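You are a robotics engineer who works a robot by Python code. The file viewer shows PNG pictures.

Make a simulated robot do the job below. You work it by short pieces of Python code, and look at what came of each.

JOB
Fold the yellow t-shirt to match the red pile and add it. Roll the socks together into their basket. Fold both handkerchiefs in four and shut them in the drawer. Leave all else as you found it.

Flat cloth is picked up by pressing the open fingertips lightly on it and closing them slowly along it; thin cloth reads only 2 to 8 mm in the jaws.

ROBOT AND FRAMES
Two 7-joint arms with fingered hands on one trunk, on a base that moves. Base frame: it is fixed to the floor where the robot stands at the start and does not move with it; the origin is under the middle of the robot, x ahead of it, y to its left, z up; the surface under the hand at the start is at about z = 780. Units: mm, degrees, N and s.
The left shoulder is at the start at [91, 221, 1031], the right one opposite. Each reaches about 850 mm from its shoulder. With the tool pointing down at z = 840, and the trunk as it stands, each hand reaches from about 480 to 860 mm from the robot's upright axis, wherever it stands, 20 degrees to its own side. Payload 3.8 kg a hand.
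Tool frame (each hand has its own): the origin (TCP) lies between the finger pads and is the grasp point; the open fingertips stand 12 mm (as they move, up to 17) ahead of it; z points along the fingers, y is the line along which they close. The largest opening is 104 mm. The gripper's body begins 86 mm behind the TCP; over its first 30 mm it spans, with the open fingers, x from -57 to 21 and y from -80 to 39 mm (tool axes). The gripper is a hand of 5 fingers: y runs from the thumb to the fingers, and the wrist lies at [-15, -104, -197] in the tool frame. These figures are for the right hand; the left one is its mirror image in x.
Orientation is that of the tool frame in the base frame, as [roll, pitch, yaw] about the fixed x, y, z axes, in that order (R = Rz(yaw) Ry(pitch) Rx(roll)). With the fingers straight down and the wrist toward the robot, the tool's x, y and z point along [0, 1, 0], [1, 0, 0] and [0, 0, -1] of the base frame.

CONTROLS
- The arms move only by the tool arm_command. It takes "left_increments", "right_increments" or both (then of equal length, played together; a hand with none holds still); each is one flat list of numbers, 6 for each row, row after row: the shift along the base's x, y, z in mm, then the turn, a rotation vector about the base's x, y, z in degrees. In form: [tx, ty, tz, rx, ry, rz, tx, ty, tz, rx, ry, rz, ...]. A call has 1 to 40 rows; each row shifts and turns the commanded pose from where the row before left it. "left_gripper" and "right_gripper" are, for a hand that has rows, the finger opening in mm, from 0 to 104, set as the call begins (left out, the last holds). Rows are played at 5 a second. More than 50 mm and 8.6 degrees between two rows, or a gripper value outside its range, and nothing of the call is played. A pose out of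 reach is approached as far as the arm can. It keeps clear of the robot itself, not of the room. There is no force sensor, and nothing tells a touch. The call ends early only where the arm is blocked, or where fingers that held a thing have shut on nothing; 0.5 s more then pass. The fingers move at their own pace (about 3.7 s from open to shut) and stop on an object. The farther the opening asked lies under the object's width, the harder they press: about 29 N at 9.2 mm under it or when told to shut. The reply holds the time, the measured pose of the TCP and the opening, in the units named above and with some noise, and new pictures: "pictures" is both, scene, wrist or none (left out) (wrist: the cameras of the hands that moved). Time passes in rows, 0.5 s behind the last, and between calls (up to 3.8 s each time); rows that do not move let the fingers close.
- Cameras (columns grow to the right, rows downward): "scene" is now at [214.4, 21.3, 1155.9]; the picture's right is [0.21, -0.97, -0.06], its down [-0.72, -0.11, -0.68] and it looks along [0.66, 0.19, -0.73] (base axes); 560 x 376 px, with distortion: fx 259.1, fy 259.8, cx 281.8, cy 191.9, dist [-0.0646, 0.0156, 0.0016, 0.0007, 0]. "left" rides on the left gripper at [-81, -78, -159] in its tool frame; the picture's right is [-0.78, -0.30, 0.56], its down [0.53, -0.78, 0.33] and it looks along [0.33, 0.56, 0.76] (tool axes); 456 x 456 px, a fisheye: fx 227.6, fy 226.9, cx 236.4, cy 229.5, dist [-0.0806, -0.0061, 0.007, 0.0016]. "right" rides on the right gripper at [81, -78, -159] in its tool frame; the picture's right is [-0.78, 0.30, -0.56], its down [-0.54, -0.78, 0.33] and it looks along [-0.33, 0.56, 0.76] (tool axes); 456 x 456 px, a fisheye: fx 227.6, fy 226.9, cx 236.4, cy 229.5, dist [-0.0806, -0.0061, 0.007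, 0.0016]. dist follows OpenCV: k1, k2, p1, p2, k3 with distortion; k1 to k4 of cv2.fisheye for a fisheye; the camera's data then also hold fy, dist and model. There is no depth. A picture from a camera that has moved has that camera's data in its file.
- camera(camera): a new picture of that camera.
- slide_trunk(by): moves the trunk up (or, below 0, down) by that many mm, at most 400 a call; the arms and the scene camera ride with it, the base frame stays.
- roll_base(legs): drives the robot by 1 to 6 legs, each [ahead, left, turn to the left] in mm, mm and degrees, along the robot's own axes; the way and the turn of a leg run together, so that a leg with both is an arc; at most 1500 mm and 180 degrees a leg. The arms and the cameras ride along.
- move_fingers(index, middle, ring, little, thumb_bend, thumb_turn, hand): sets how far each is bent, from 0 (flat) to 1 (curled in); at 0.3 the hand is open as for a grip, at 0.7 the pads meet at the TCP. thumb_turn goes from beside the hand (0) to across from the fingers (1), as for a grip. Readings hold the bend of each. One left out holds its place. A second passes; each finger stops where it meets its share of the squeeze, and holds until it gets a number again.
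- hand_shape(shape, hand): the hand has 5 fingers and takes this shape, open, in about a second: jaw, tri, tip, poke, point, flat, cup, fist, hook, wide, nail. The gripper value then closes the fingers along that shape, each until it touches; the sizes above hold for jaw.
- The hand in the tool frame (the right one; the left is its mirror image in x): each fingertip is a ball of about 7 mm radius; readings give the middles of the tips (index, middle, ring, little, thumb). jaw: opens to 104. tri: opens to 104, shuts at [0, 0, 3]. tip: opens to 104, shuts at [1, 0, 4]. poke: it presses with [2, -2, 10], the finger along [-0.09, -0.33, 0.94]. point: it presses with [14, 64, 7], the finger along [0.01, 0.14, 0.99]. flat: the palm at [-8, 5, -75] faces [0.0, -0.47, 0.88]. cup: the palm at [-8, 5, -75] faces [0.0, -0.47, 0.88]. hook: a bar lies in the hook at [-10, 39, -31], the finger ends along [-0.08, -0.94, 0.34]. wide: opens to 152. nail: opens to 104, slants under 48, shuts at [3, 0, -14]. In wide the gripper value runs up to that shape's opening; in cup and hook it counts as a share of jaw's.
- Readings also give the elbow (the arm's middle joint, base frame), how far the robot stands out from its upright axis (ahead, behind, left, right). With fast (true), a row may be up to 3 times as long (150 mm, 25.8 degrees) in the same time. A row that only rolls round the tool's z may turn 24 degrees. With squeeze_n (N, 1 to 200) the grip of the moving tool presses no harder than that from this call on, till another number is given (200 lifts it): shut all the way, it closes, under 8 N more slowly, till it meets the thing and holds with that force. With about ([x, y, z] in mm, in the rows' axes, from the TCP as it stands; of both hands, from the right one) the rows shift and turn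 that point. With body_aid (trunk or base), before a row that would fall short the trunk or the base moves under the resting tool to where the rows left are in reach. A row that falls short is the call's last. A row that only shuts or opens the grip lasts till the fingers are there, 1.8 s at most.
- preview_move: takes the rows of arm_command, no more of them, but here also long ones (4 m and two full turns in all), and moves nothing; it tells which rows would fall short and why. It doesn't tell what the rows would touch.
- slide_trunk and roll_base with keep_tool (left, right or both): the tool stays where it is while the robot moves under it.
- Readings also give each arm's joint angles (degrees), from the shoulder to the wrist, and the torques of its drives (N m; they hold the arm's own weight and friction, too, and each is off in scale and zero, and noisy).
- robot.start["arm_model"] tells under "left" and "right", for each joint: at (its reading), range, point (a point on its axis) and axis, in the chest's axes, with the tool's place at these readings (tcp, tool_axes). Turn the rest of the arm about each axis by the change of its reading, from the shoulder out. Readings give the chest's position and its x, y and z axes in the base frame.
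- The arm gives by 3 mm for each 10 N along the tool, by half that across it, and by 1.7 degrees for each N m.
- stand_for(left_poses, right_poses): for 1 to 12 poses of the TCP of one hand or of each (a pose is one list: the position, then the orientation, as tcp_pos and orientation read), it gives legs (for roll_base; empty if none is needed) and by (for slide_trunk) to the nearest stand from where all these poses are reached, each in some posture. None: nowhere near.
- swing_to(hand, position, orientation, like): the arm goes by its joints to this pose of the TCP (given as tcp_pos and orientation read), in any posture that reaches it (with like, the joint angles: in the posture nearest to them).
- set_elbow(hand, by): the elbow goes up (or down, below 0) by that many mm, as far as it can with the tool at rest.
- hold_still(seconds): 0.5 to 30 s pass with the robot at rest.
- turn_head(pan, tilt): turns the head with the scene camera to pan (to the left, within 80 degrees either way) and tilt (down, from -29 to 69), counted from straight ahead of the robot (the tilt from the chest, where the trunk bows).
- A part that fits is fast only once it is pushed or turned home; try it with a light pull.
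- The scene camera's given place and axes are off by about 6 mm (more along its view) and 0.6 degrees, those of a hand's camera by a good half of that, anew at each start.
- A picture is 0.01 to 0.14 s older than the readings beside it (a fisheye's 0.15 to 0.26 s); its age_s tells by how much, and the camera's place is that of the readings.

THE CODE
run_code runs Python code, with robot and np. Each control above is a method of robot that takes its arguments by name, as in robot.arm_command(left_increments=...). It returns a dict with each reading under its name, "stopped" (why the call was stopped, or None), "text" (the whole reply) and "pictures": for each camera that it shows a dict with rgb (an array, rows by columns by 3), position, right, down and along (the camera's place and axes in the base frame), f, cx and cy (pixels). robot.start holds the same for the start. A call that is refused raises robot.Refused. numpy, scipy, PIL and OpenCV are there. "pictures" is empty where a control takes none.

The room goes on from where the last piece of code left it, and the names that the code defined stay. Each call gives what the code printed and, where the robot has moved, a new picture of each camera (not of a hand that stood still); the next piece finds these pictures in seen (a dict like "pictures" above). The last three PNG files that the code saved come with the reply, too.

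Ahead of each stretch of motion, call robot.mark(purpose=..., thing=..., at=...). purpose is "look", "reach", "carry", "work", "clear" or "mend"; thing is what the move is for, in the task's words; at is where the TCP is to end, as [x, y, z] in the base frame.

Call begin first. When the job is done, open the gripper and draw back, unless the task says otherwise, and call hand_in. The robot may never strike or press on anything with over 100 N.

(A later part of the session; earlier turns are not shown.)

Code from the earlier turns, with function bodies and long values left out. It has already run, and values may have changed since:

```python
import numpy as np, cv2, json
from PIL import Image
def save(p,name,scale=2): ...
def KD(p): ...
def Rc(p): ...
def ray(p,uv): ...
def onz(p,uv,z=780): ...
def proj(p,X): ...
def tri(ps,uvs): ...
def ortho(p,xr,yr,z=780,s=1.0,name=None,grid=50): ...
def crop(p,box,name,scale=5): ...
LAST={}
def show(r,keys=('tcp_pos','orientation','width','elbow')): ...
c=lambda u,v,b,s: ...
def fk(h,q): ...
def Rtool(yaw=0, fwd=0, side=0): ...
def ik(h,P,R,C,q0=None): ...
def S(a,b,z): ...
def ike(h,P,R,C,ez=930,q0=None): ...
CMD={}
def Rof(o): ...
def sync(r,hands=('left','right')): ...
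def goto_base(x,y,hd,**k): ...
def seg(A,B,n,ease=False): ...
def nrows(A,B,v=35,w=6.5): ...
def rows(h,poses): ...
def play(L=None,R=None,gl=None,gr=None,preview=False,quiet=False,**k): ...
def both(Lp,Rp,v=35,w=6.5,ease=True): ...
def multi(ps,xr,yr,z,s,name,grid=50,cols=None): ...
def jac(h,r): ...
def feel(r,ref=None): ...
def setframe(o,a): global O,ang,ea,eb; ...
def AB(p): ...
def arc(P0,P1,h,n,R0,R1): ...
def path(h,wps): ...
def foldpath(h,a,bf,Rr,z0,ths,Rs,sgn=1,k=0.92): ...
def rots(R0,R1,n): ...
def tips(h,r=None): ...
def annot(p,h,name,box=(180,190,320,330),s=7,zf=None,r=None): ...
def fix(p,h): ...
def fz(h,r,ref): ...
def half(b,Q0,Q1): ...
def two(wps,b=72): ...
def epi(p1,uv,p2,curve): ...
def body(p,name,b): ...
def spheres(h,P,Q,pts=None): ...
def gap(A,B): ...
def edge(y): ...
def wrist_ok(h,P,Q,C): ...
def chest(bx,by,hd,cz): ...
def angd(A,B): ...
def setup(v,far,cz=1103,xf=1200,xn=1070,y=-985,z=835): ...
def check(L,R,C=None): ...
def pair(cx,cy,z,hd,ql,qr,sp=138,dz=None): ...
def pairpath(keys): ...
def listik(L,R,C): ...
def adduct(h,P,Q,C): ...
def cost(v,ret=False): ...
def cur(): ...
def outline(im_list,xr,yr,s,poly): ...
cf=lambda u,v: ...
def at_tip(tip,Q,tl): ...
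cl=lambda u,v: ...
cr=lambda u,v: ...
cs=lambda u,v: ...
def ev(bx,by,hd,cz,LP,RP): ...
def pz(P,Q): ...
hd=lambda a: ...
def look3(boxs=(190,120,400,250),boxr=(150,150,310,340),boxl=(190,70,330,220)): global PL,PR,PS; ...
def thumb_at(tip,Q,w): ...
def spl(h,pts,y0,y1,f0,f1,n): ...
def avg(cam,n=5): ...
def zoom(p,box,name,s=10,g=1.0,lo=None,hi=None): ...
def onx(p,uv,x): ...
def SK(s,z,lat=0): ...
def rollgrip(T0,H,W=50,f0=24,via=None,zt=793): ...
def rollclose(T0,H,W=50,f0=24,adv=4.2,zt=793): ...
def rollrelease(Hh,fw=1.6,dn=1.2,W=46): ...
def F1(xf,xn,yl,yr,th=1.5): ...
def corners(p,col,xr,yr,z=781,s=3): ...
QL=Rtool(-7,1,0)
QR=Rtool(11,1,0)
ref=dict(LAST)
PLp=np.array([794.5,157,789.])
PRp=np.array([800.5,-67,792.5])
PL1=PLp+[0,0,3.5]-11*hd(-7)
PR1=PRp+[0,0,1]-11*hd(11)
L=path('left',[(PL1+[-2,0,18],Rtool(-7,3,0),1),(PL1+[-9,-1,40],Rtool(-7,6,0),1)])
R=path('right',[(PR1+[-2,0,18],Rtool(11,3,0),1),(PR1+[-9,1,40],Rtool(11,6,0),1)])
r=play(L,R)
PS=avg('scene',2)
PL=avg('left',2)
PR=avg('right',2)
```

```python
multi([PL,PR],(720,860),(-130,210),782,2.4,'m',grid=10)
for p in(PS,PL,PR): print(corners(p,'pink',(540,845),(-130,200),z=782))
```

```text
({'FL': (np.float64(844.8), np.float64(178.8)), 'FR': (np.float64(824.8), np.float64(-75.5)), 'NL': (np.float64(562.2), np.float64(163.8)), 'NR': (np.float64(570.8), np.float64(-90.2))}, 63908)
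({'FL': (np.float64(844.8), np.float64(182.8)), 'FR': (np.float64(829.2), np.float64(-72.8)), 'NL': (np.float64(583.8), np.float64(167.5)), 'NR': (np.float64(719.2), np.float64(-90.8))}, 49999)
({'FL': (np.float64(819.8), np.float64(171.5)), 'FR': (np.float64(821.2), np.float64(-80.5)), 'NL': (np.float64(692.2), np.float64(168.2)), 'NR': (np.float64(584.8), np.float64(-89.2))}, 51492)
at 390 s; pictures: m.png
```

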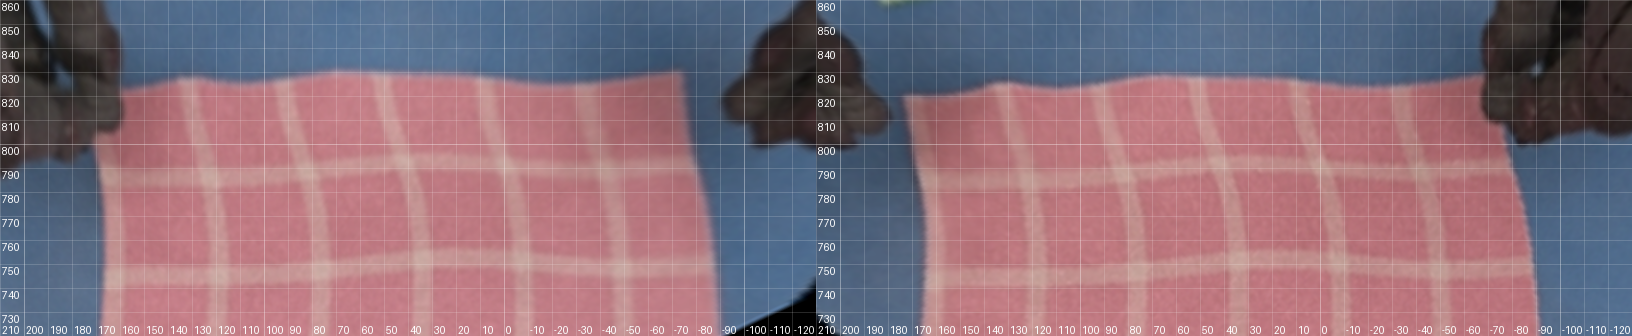

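```python
robot.mark(purpose='mend',thing='pink handkerchief',at=[783,154,792])
PLp=np.array([783.5,154,792.]); PRp=np.array([791,-59,793.])
L=path('left',[(PLp+[0,0,22],QL,5),(PLp+[0,0,11],QL,3),(PLp,QL,2)]); R=path('right',[(PRp+[0,0,22],QR,5),(PRp+[0,0,11],QR,3),(PRp,QR,2)])
check(L,R); r=play(L,R,gl=46,gr=46,pictures='wrist',quiet=True); feel(r,ref)
a=[r['pictures'][h] for h in('left','right')]
PL1=PLp-13*hd(-7); PR1=PRp-13*hd(11)
L=path('left',[(PL1,QL,9),(PL1,QL,2)]); R=path('right',[(PR1,QR,9),(PR1,QR,2)])
r=play(L,R,gl=0,gr=0,quiet=True); feel(r,ref)
PL=avg('left',2);PR=avg('right',2)
def sheet(items,name,cols=2):
    ims=[Image.fromarray(p['rgb']).crop(b).resize(((b[2]-b[0])*s,(b[3]-b[1])*s),Image.BICUBIC) for p,b,s in items]
    w=max(i.width for i in ims);h=max(i.height for i in ims); I=Image.new('RGB',(w*cols,h*((len(ims)+cols-1)//cols)))
    for k,i in enumerate(ims): I.paste(i,((k%cols)*w,(k//cols)*h))
    I.save(name+'.png')
sheet([(a[0],(190,210,320,330),5),(a[1],(150,205,280,325),5),(PL,(190,210,320,330),5),(PR,(150,205,280,325),5)],'m')
```

```text
gaps [28, 24, 21, 18, 14, 14, 14, 14, 14, 14] min elbow z [1101  992] ik err 0
left cmd [783.5 154.  792. ] err [-1.3  0.6  5. ] w 45.8 tipz [  3.7   3.7  -0.5 -12.    2. ] tau [10.93, -0.7, 4.87, -1.65, -0.09, 0.06, -0.06] F~[-0.9  0.2  5.9]
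right cmd [791. -59. 793.] err [-0.7  0.7  4.6] w 45.8 tipz [  3.5   4.2  -0.1 -11.8   3.3] tau [12.87, 1.39, 4.19, 2.1, -0.23, 0.27, -0.1] F~[-0.2 -0.5  5. ]
left cmd [770.6 155.6 792. ] err [-1.3  0.4  5. ] w 0.0 tipz [  4.8   4.1   0.  -11.9   3.1] tau [11.03, -0.1, 4.74, -1.67, -0.24, 0.17, 0.03] F~[-2.1  0.1  6.3]
right cmd [778.2 -61.5 793. ] err [-0.1  2.5  5.3] w 0.0 tipz [  3.6   3.8   1.2 -11.8   2.3] tau [10.92, 3.04, 4.07, 2.22, -0.27, -0.17, -0.11] F~[1.1 1.2 6.3]
at 395 s; pictures: scene, right, left, m.png
```

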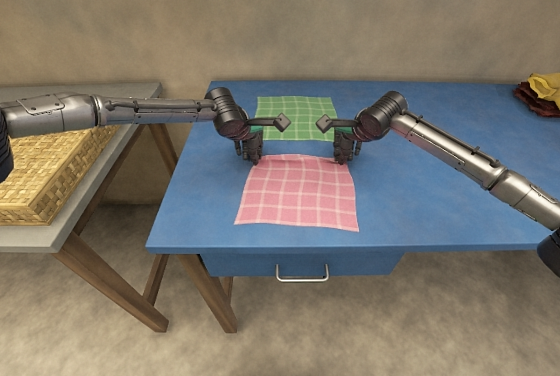

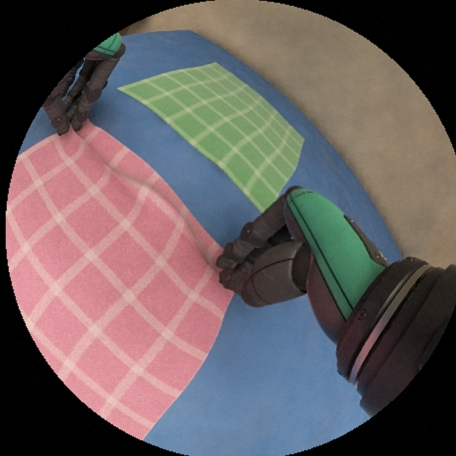

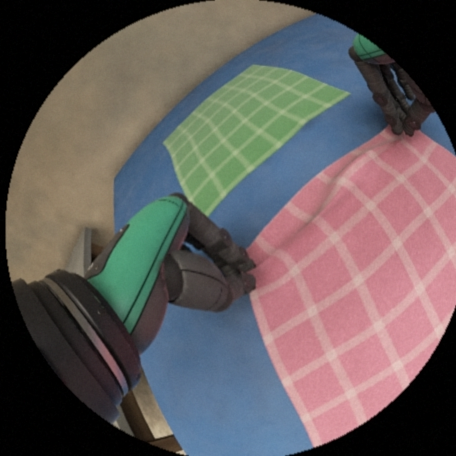

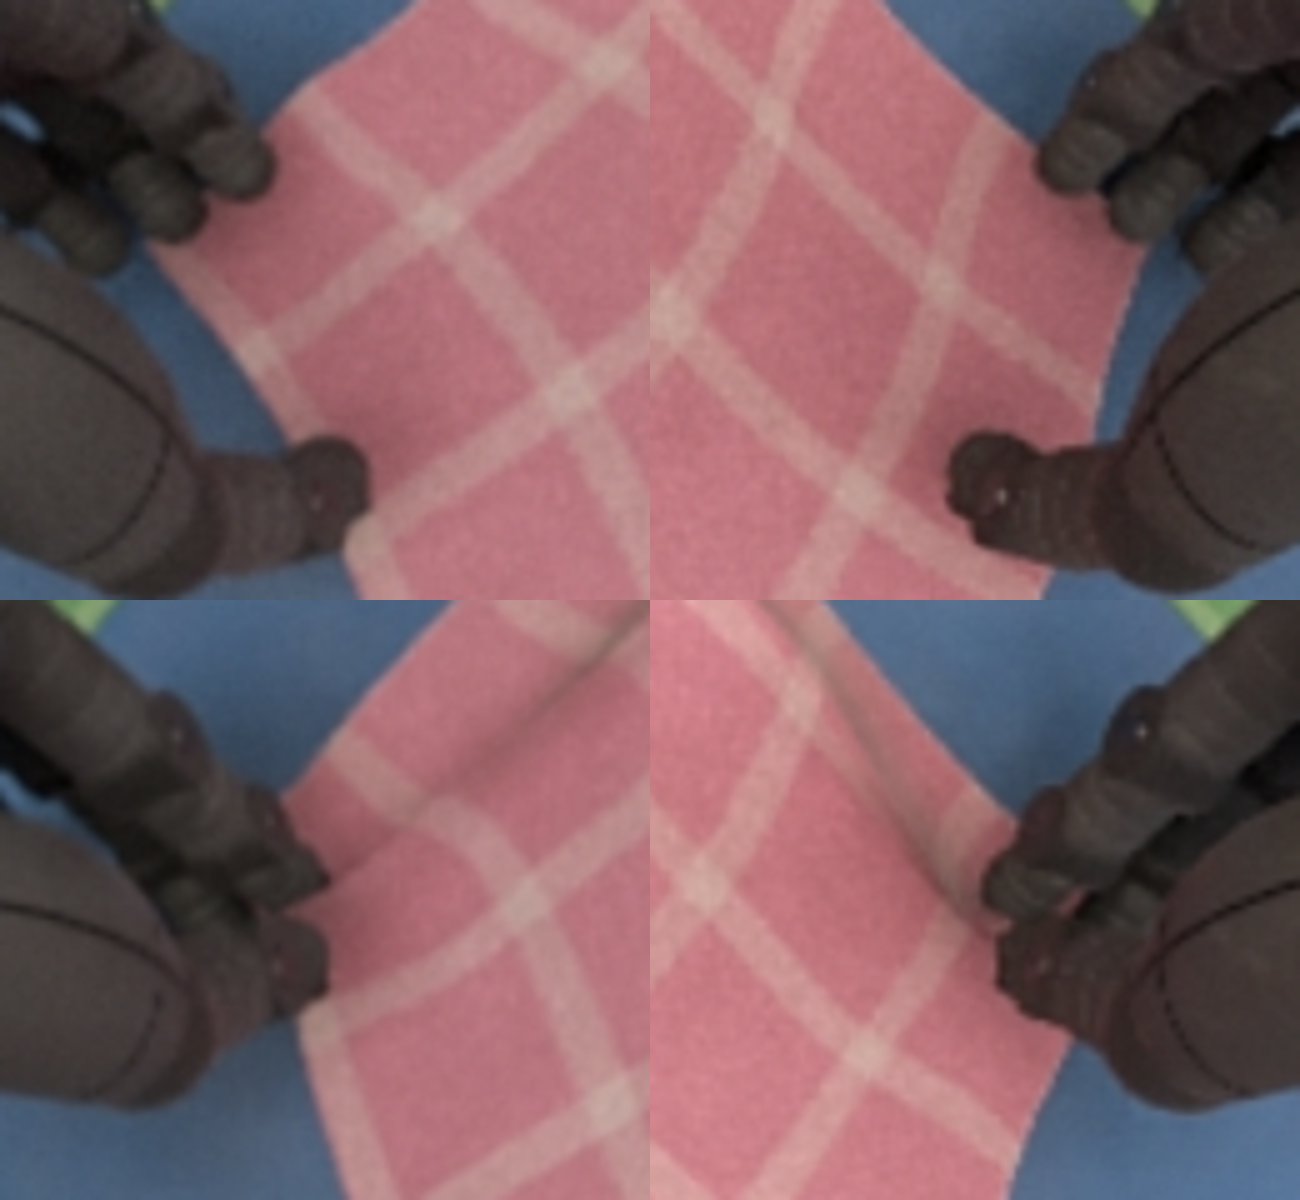

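```python
robot.mark(purpose='work',thing='pink handkerchief',at=[600,150,803])
L=path('left',[(PL1+[-1,0,18],Rtool(-7,3,0),1),(PL1+[-7,0,42],Rtool(-7,6,0),2)]); R=path('right',[(PR1+[-1,0,18],Rtool(11,3,0),1),(PR1+[-7,0,42],Rtool(11,6,0),2)])
r=play(L,R); PS=avg('scene',2);PL=avg('left',2);PR=avg('right',2)
crop(PS,(210,100,400,250),'s',5);sheet([(PL,(190,170,390,370),4),(PR,(80,170,280,370),4)],'m')
print(corners(PS,'pink',(540,700),(-130,200),z=781))
```

```text
t 396.8 stopped: None
  left [763.0, 156.1, 834.4] [174.1, -0.3, 82.8] 0.0 [414.1, 394.9, 1134.1]
  right [771.3, -60.9, 834.6] [174.1, 0.2, 101.1] 0.0 [400.9, -312.0, 999.0]
  base [90.9, 52.1, 2.4] chest [118.4, 54.6, 1102.8] [-179.0, 278.0]
({'FL': (np.float64(699.8), np.float64(182.8)), 'FR': (np.float64(699.8), np.float64(-81.8)), 'NL': (np.float64(607.2), np.float64(191.8)), 'NR': (np.float64(579.5), np.float64(-61.2))}, 26656)
at 397 s; pictures: scene, right, left, s.png, m.png
```

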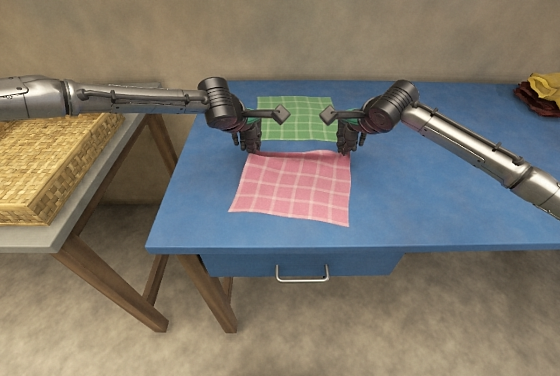

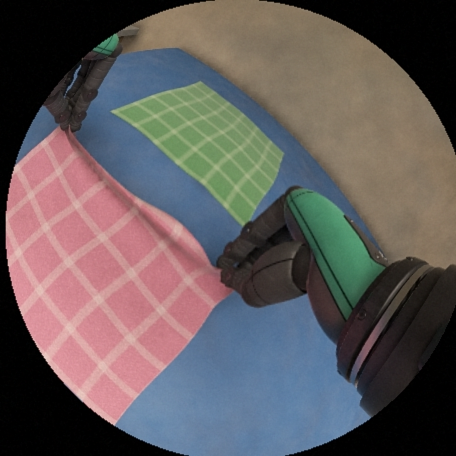

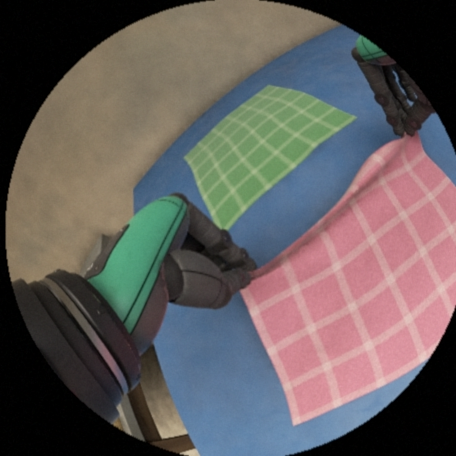

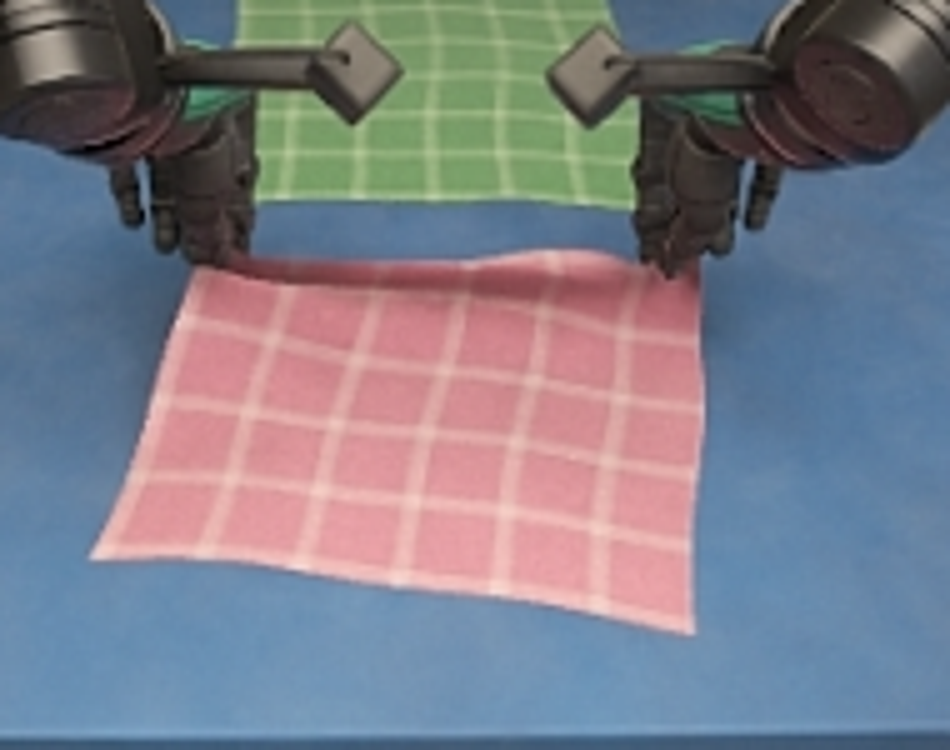

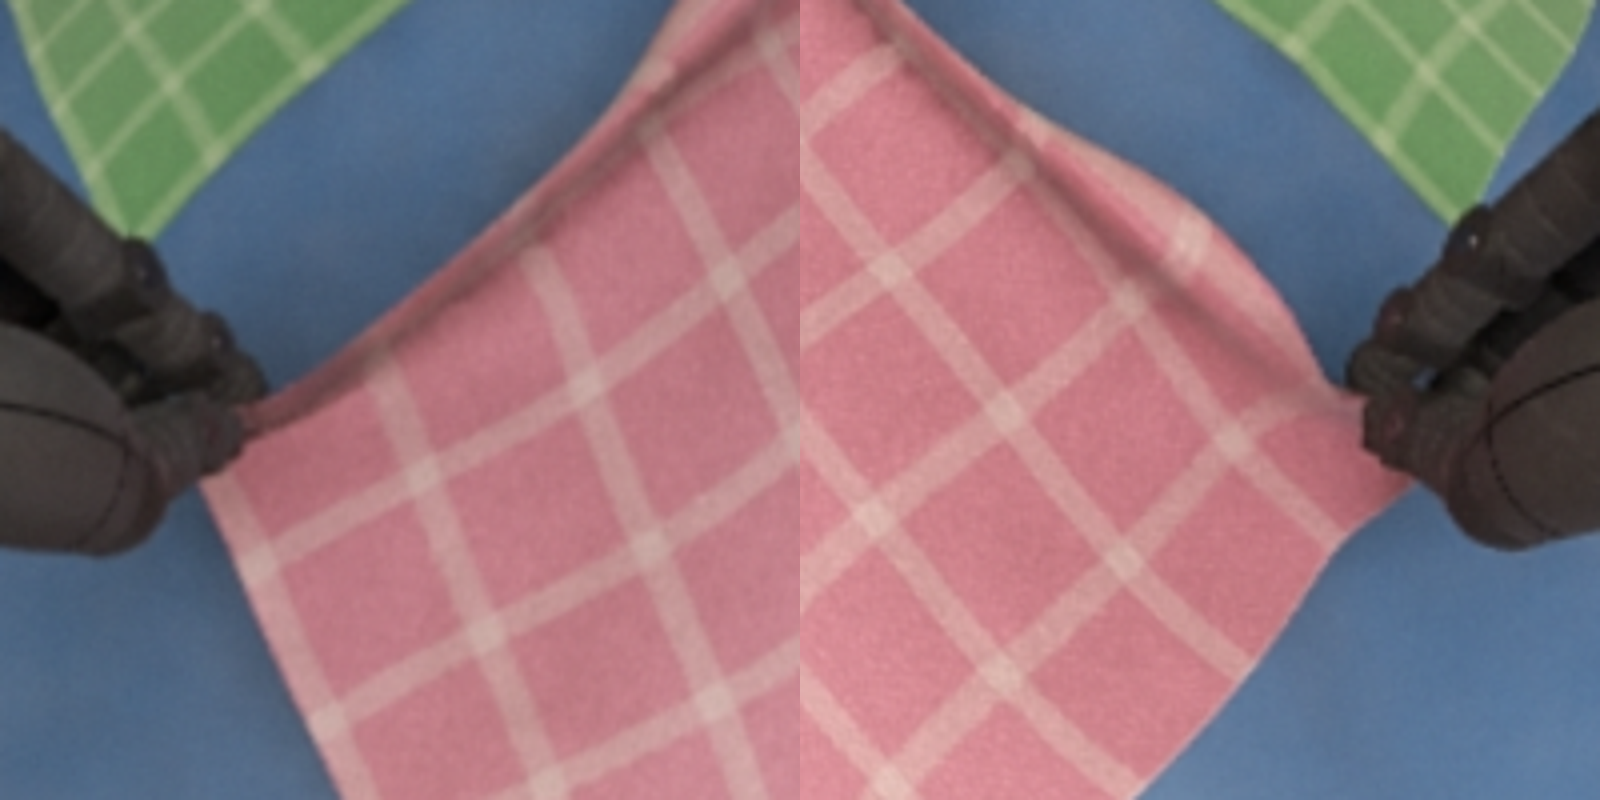

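```python
L=spl('left',[(752,159,856),(730,163,868),(703,167,860),(682,169,838)],-7,-14,6,26,8)
R=spl('right',[(750,-60,870),(712,-57,888),(672,-53,878),(640,-50,846)],11,4,6,26,8)
print([round(np.linalg.norm(a[0]-b[0])) for a,b in zip(L,R)]); check(L,R); r=play(L,R,preview=True)
if 'every row' in r['text']:
    r=play(L,R); PS=avg('scene',2);PL=avg('left',2);PR=avg('right',2)
    crop(PS,(190,110,400,260),'s',5);sheet([(PL,(170,120,430,400),3),(PR,(40,120,300,400),3)],'m')
```

```text
[218, 220, 221, 222, 223, 223, 223, 223]
gaps [26, 30, 33, 37, 39, 41, 43, 44] min elbow z [1095  973] ik err 0
every row is in reach
left fingertips at the last pose, as now bent (base frame): [[686.0, 161.0, 835.0], [681.0, 181.0, 835.0], [688.0, 197.0, 838.0], [688.0, 212.0, 849.0], [680.0, 171.0, 835.0]]
right fingertips at the last pose, as now bent (base frame): [[642.0, -42.0, 843.0], [643.0, -61.0, 843.0], [643.0, -76.0, 845.0], [640.0, -92.0, 858.0], [635.0, -51.0, 841.0]]
t 399.2 stopped: None
  left [680.3, 169.4, 838.8] [154.2, -0.3, 76.1] 0.0 [353.0, 486.8, 1099.0]
  right [640.1, -48.7, 846.0] [154.1, 0.0, 94.0] 0.0 [327.1, -376.9, 972.8]
  base [90.9, 52.1, 2.4] chest [118.0, 54.7, 1103.0] [-179.0, 278.0]
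at 399 s; pictures: scene, right, left, s.png, m.png
```

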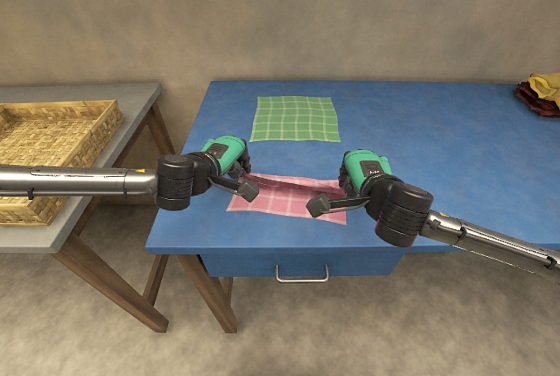

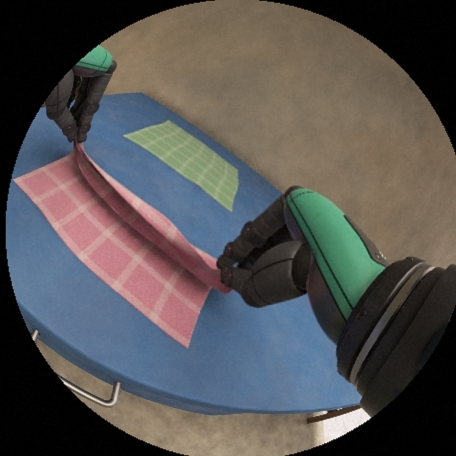

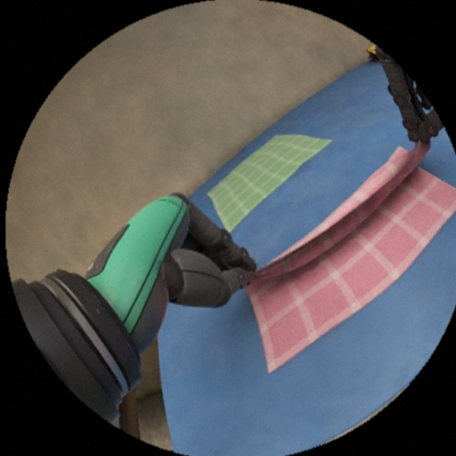

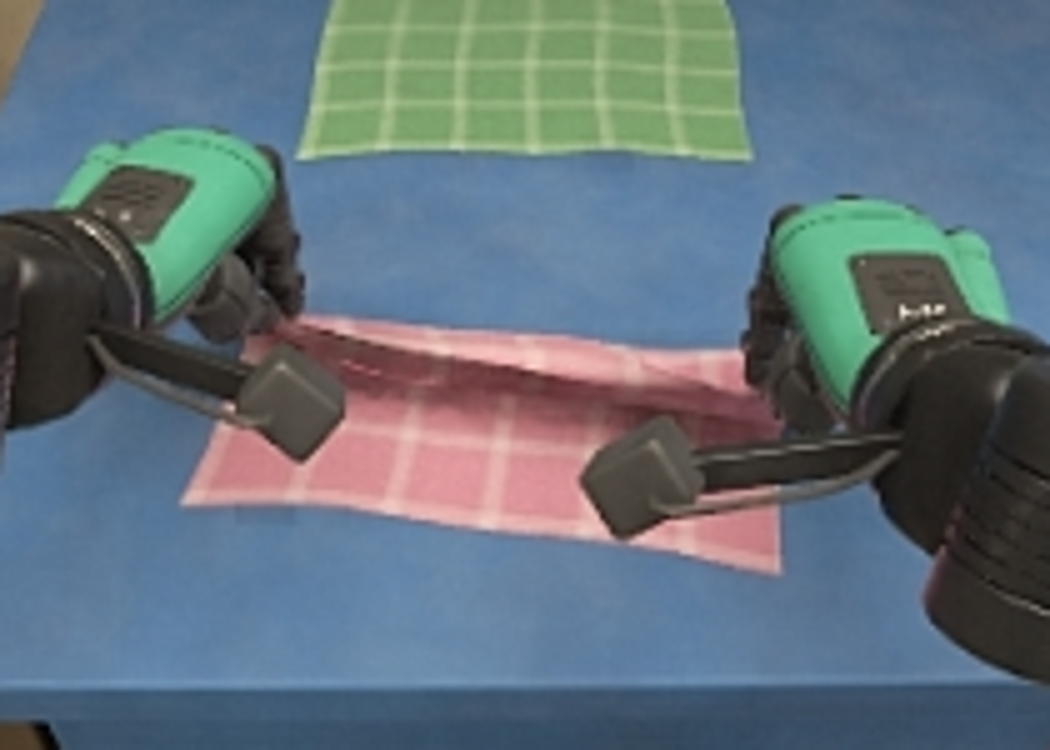

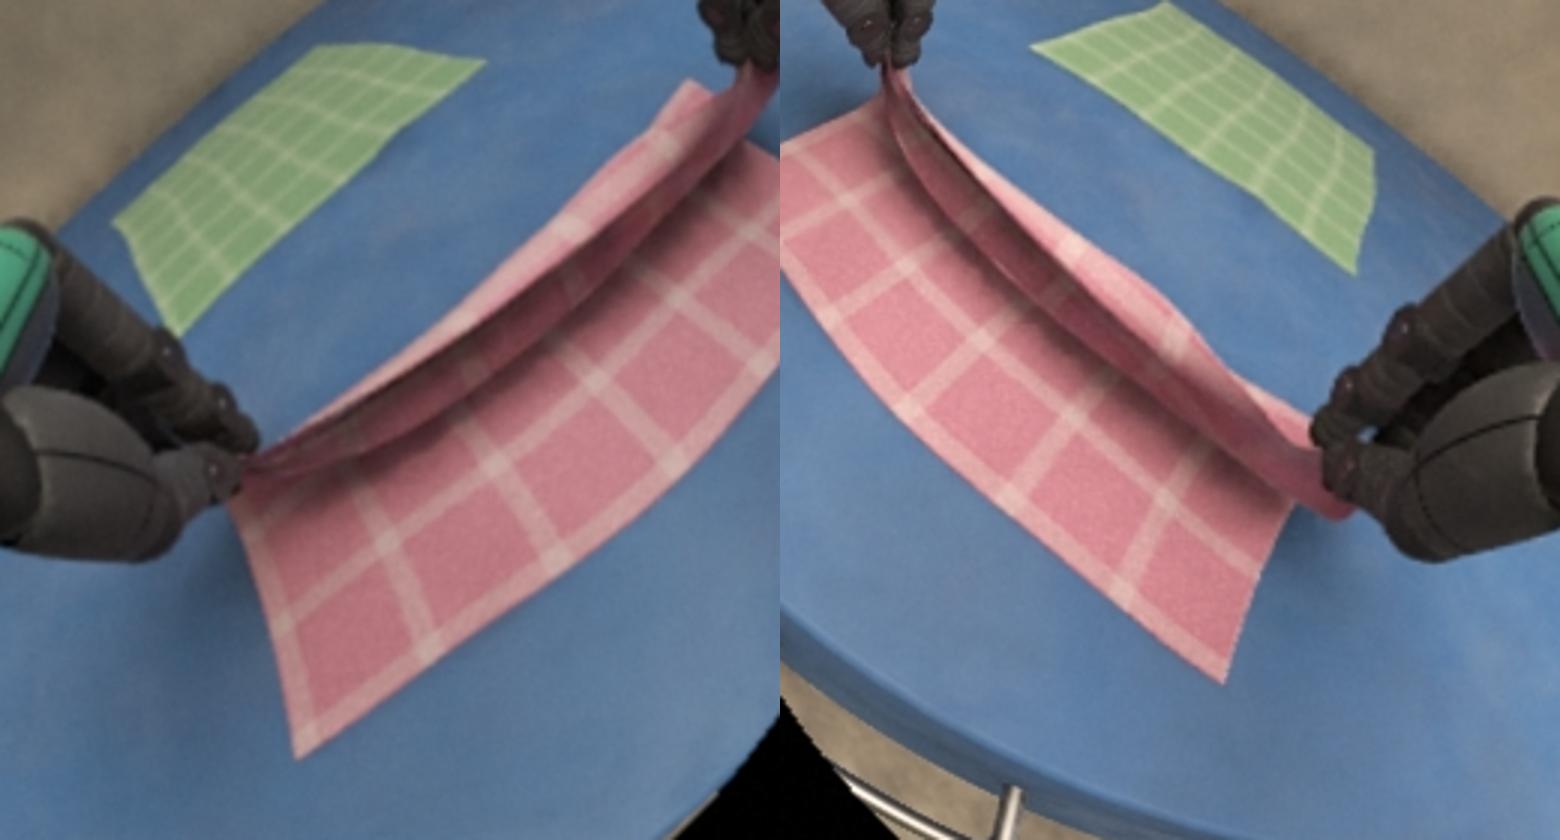

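```python
robot.mark(purpose='mend',thing='pink handkerchief',at=[765,160,812])
L=spl('left',[(720,165,872),(772,159,872),(776,159,848),(762,160,815)],-14,-12,26,2,8)
R=spl('right',[(700,-55,872),(775,-63,862),(789,-64,838),(778,-63,812)],4,6,26,2,8)
print([round(np.linalg.norm(a[0]-b[0])) for a,b in zip(L,R)]); check(L,R); r=play(L,R,quiet=True)
L=path('left',[(CMD['left'][0]+[-2,0,0],CMD['left'][1],4)]);R=path('right',[(CMD['right'][0]+[-2,0,0],CMD['right'][1],4)])
CL,CR=CMD['left'],CMD['right']; CMD['left'],CMD['right']=L[-1],R[-1]
L+=spl('left',[(745,165,845),(690,172,850),(645,172,835)],-12,-48,2,2,7); R+=spl('right',[(755,-62,845),(680,-55,850),(615,-45,835)],6,38,2,2,7)
CMD['left'],CMD['right']=CL,CR; check(L,R); r=play(L,R,preview=True)
if 'every row' in r['text']:
    r=play(L,R,gl=34,gr=34); PS=avg('scene',2);PL=avg('left',2);PR=avg('right',2)
    crop(PS,(190,110,400,260),'s',5); multi([PL,PR],(520,880),(-130,230),782,2.1,'m')
```

```text
[222, 221, 221, 221, 221, 222, 224, 224]
gaps [40, 37, 35, 32, 30, 30, 31, 28] min elbow z [1115  980] ik err 0
gaps [28, 28, 28, 28, 46, 64, 82, 101, 118, 135, 140] min elbow z [1132  992] ik err 0
every row is in reach
left fingertips at the last pose, as now bent (base frame): [[642.0, 165.0, 830.0], [650.0, 183.0, 834.0], [665.0, 191.0, 835.0], [677.0, 201.0, 847.0], [644.0, 175.0, 833.0]]
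right fingertips at the last pose, as now bent (base frame): [[612.0, -38.0, 831.0], [623.0, -54.0, 831.0], [632.0, -66.0, 834.0], [642.0, -77.0, 847.0], [611.0, -49.0, 834.0]]
t 405.0 stopped: None
  left [644.3, 172.7, 835.7] [177.9, -0.5, 42.0] 33.9 [355.1, 479.9, 1138.0]
  right [615.4, -44.7, 834.2] [178.0, 0.2, 127.8] 34.8 [336.9, -386.1, 1007.1]
  base [90.8, 52.1, 2.4] chest [117.8, 54.7, 1104.6] [-179.0, 278.0]
at 405 s; pictures: scene, right, left, s.png, m.png
```

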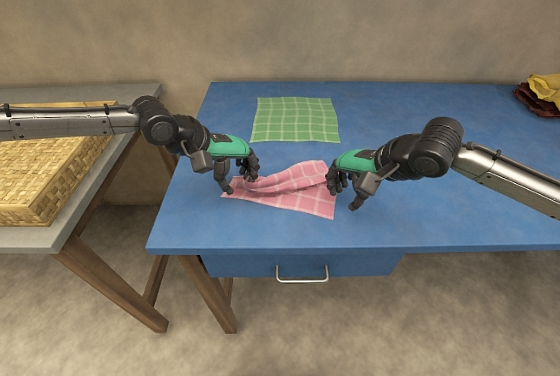

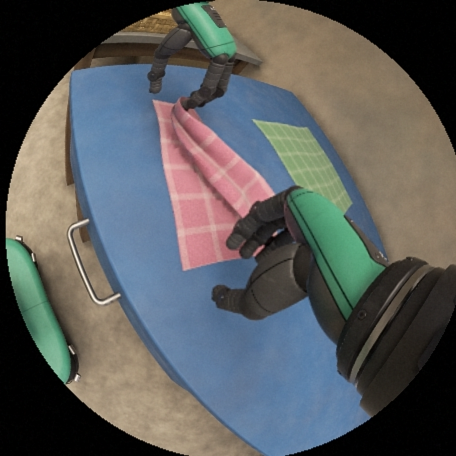

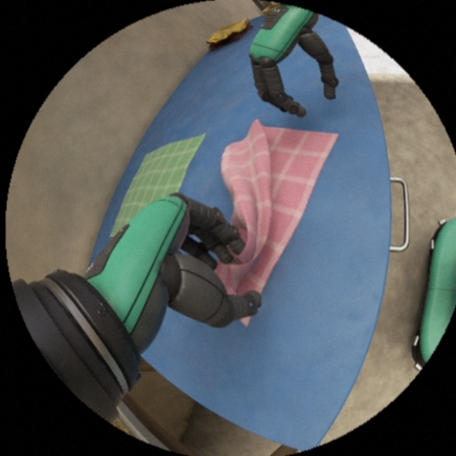

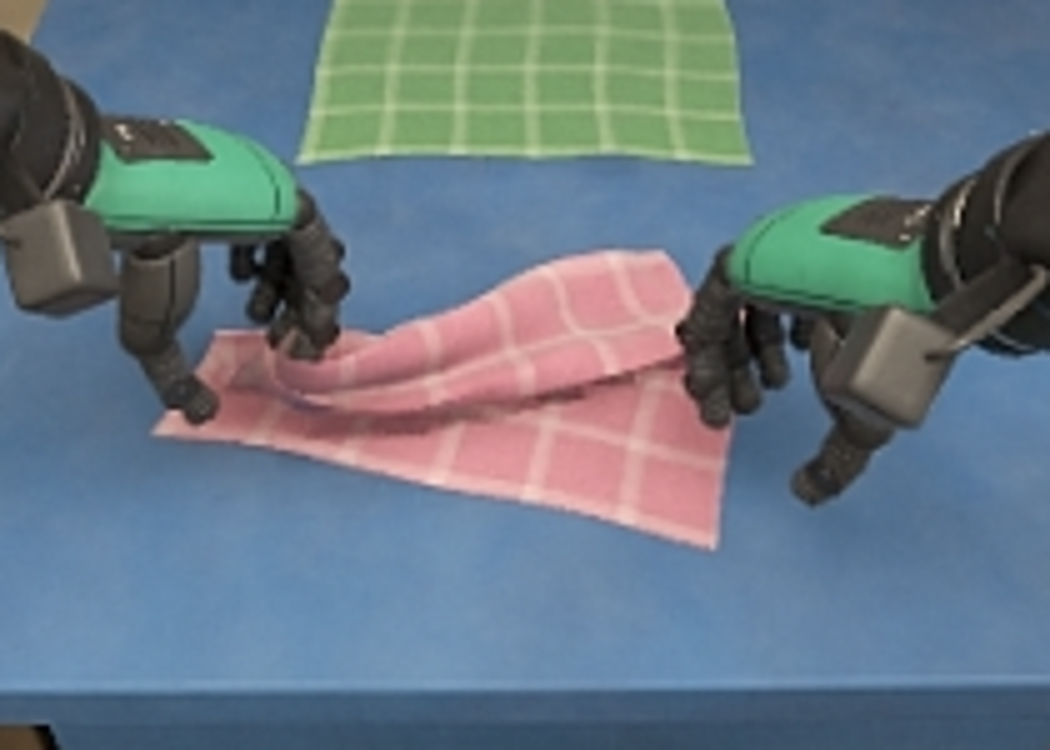

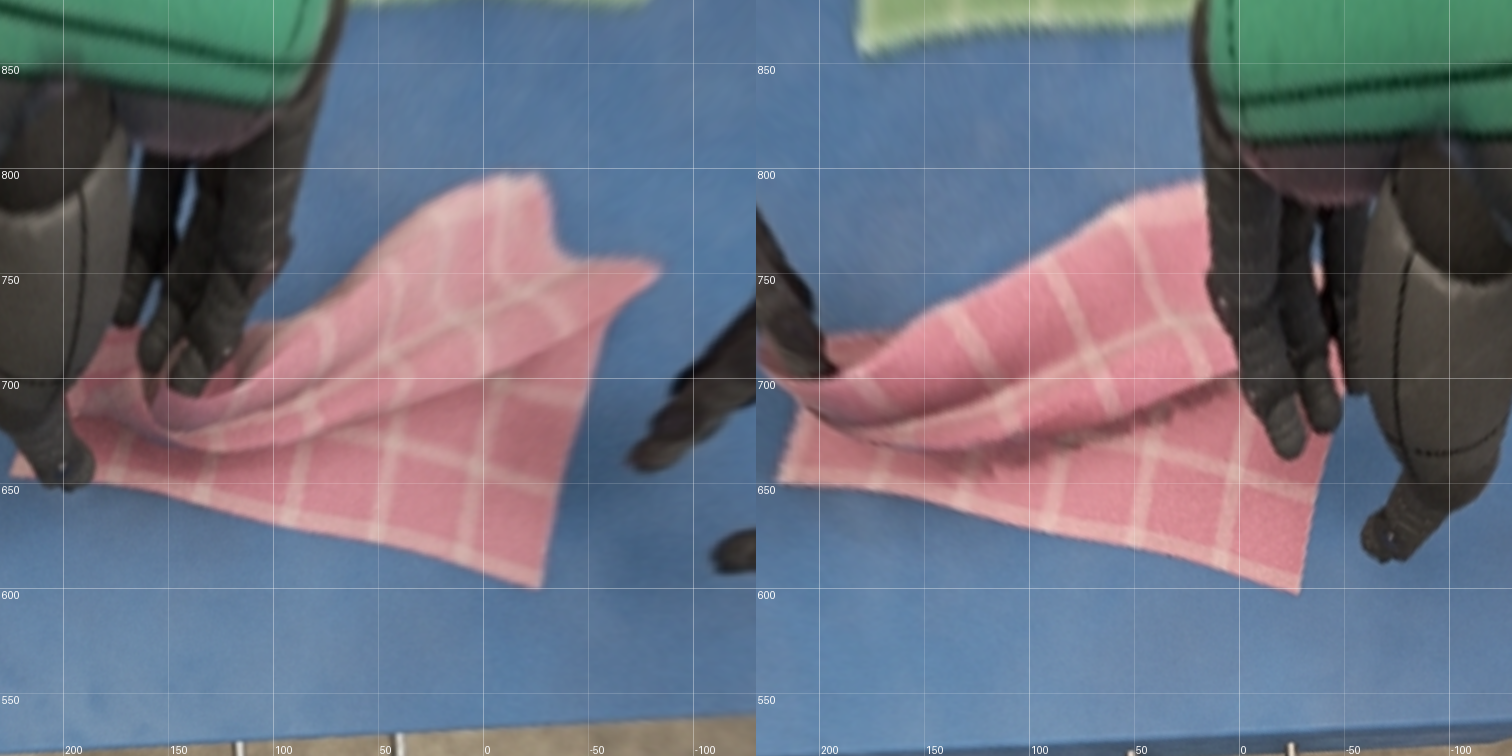

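```python
PL=avg('left',5);PR=avg('right',5);PS=avg('scene',5)
zoom(PL,(195,200,295,330),'l',8,0.7); zoom(PR,(140,50,240,150),'r',9,0.7); zoom(PS,(210,145,290,210),'s',12,0.7); print(LAST['left_fingertips'],LAST['left_bend'])
```

```text
[[-5.5, 24.1, 3.7], [11.0, 24.7, 3.3], [28.3, 23.6, 0.3], [42.8, 27.2, -12.4], [0.5, -24.7, 2.8]] [0.57, 0.57, 0.57, 0.57, 0.57, 1.0]
at 405 s; pictures: l.png, r.png, s.png
```

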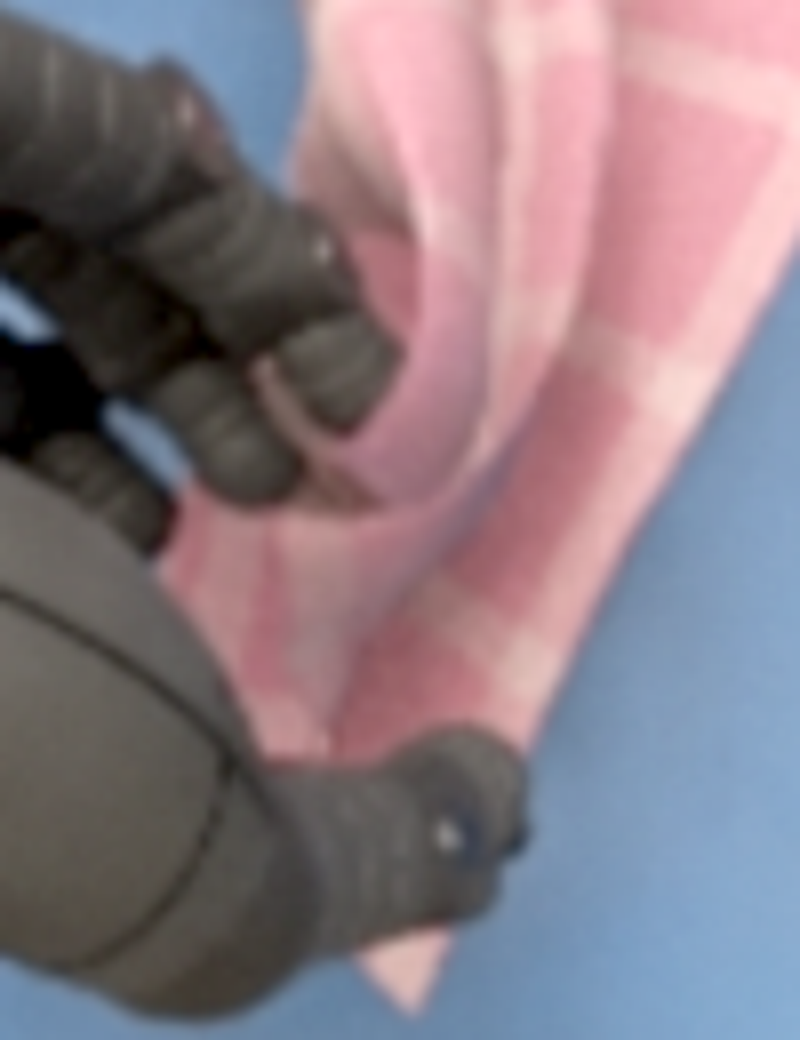

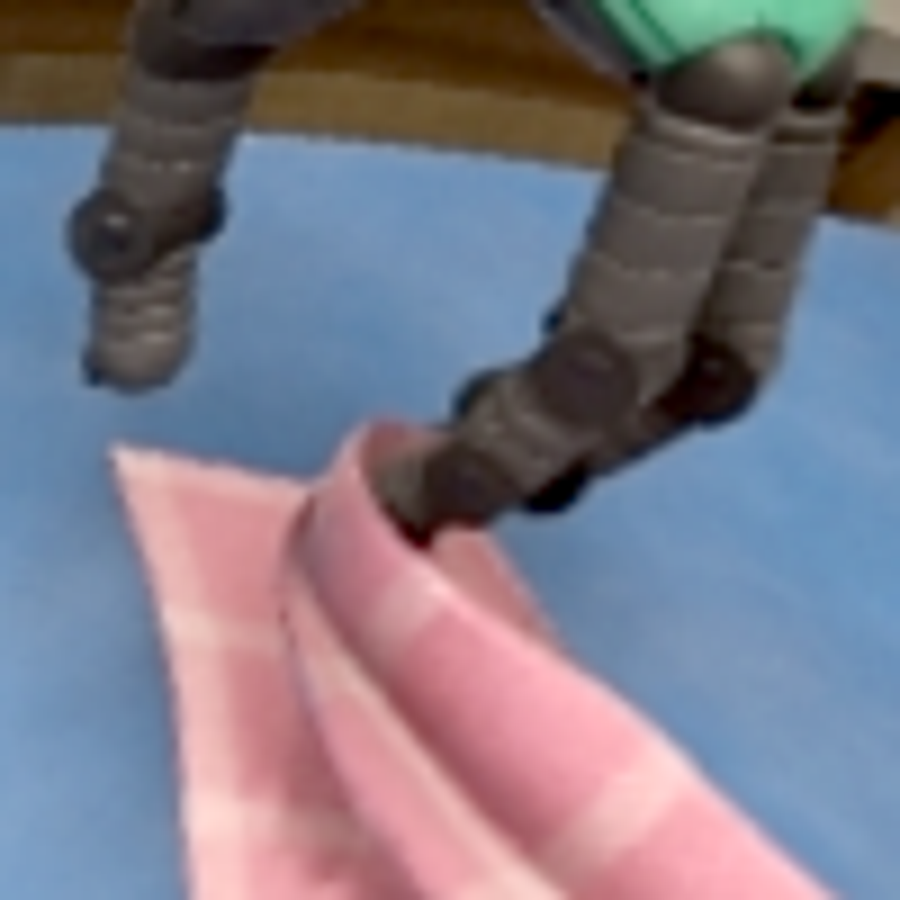

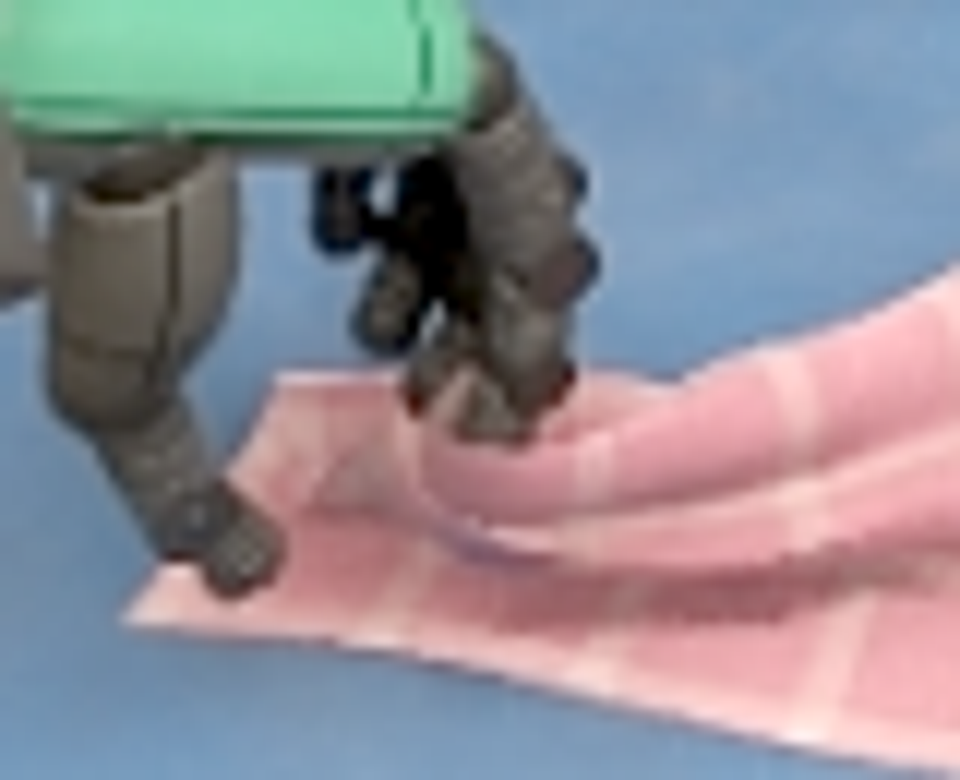

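```python
L=spl('left',[(690,176,840),(740,178,832)],-48,-45,2,-6,4)
r=play(L,None,quiet=True)
r=robot.move_fingers(index=0.36,hand='left'); show(r); print(r['left_fingertips'])
PL=avg('left',2);PR=avg('right',2);PS=avg('scene',2)
zoom(PL,(180,170,340,380),'l',4,0.8); zoom(PR,(130,30,300,290),'r',3,0.8); zoom(PS,(200,120,350,230),'s',7,0.8)
```

```text
t 407.4 stopped: None
  left [739.3, 178.6, 832.2] [-174.0, -0.4, 45.0] 61.5 [411.1, 404.2, 1118.1]
  right [615.7, -44.8, 834.5] [178.0, 0.2, 127.7] 34.8 [337.0, -385.1, 1007.0]
  base [90.9, 52.1, 2.4] chest [117.8, 54.6, 1104.4] [-179.0, 278.0]
[[-6.4, 50.8, 5.1], [11.0, 24.7, 3.3], [28.3, 23.6, 0.3], [42.8, 27.2, -12.4], [0.5, -24.7, 2.8]]
at 407 s; pictures: scene, left, l.png, r.png, s.png
```

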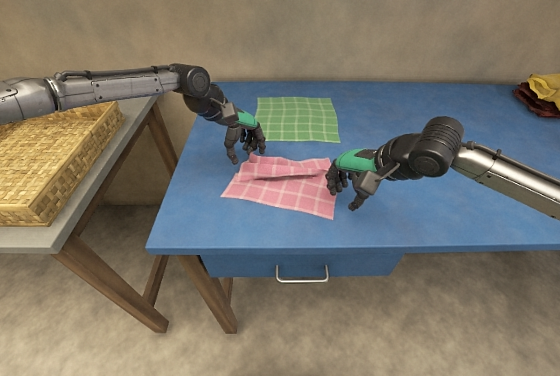

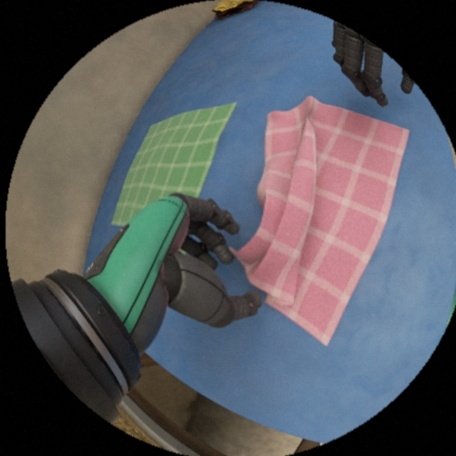

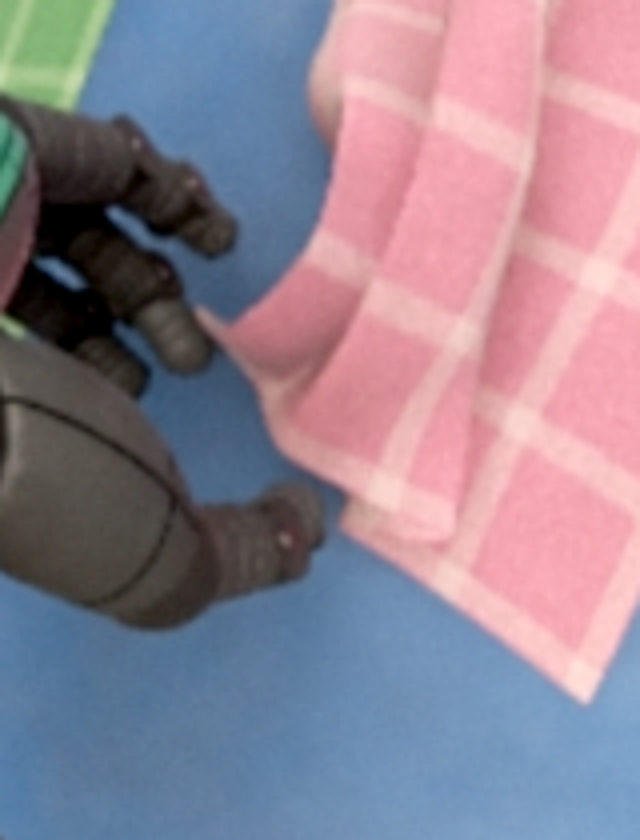

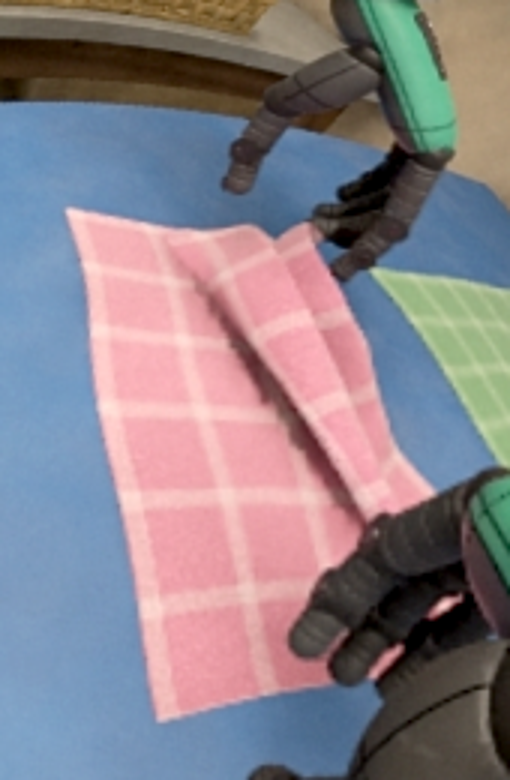

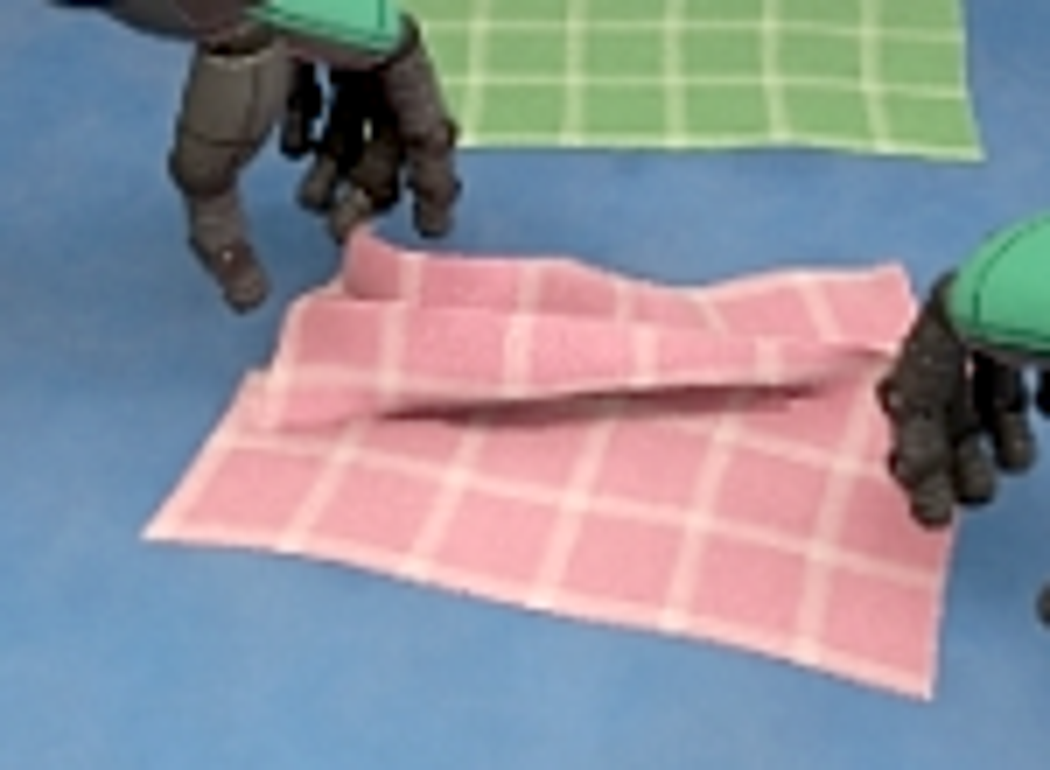

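```python
import inspect
ps=avg('scene',3); pl=avg('left',3); pr=avg('right',3)
from PIL import Image
Image.fromarray(ps['rgb'].astype('uint8')).resize((1120,752),Image.LANCZOS).save('s.png')
Image.fromarray(pl['rgb'].astype('uint8')).resize((912,912),Image.LANCZOS).save('l.png')
Image.fromarray(pr['rgb'].astype('uint8')).resize((912,912),Image.LANCZOS).save('r.png')
print(CMD)
```

```text
{'left': (array([740., 178., 832.]), array([[ 7.07106781e-01,  7.03233176e-01, -7.39127852e-02],
       [ 7.07106781e-01, -7.03233176e-01,  7.39127852e-02],
       [-6.93889390e-18, -1.04528463e-01, -9.94521895e-01]])), 'right': (array([615., -45., 835.]), array([[-6.15661475e-01,  7.87530719e-01,  2.75011787e-02],
       [ 7.88010754e-01,  6.15286431e-01,  2.14862756e-02],
       [-1.73472348e-18,  3.48994967e-02, -9.99390827e-01]]))}
at 407 s; pictures: s.png, l.png, r.png
```

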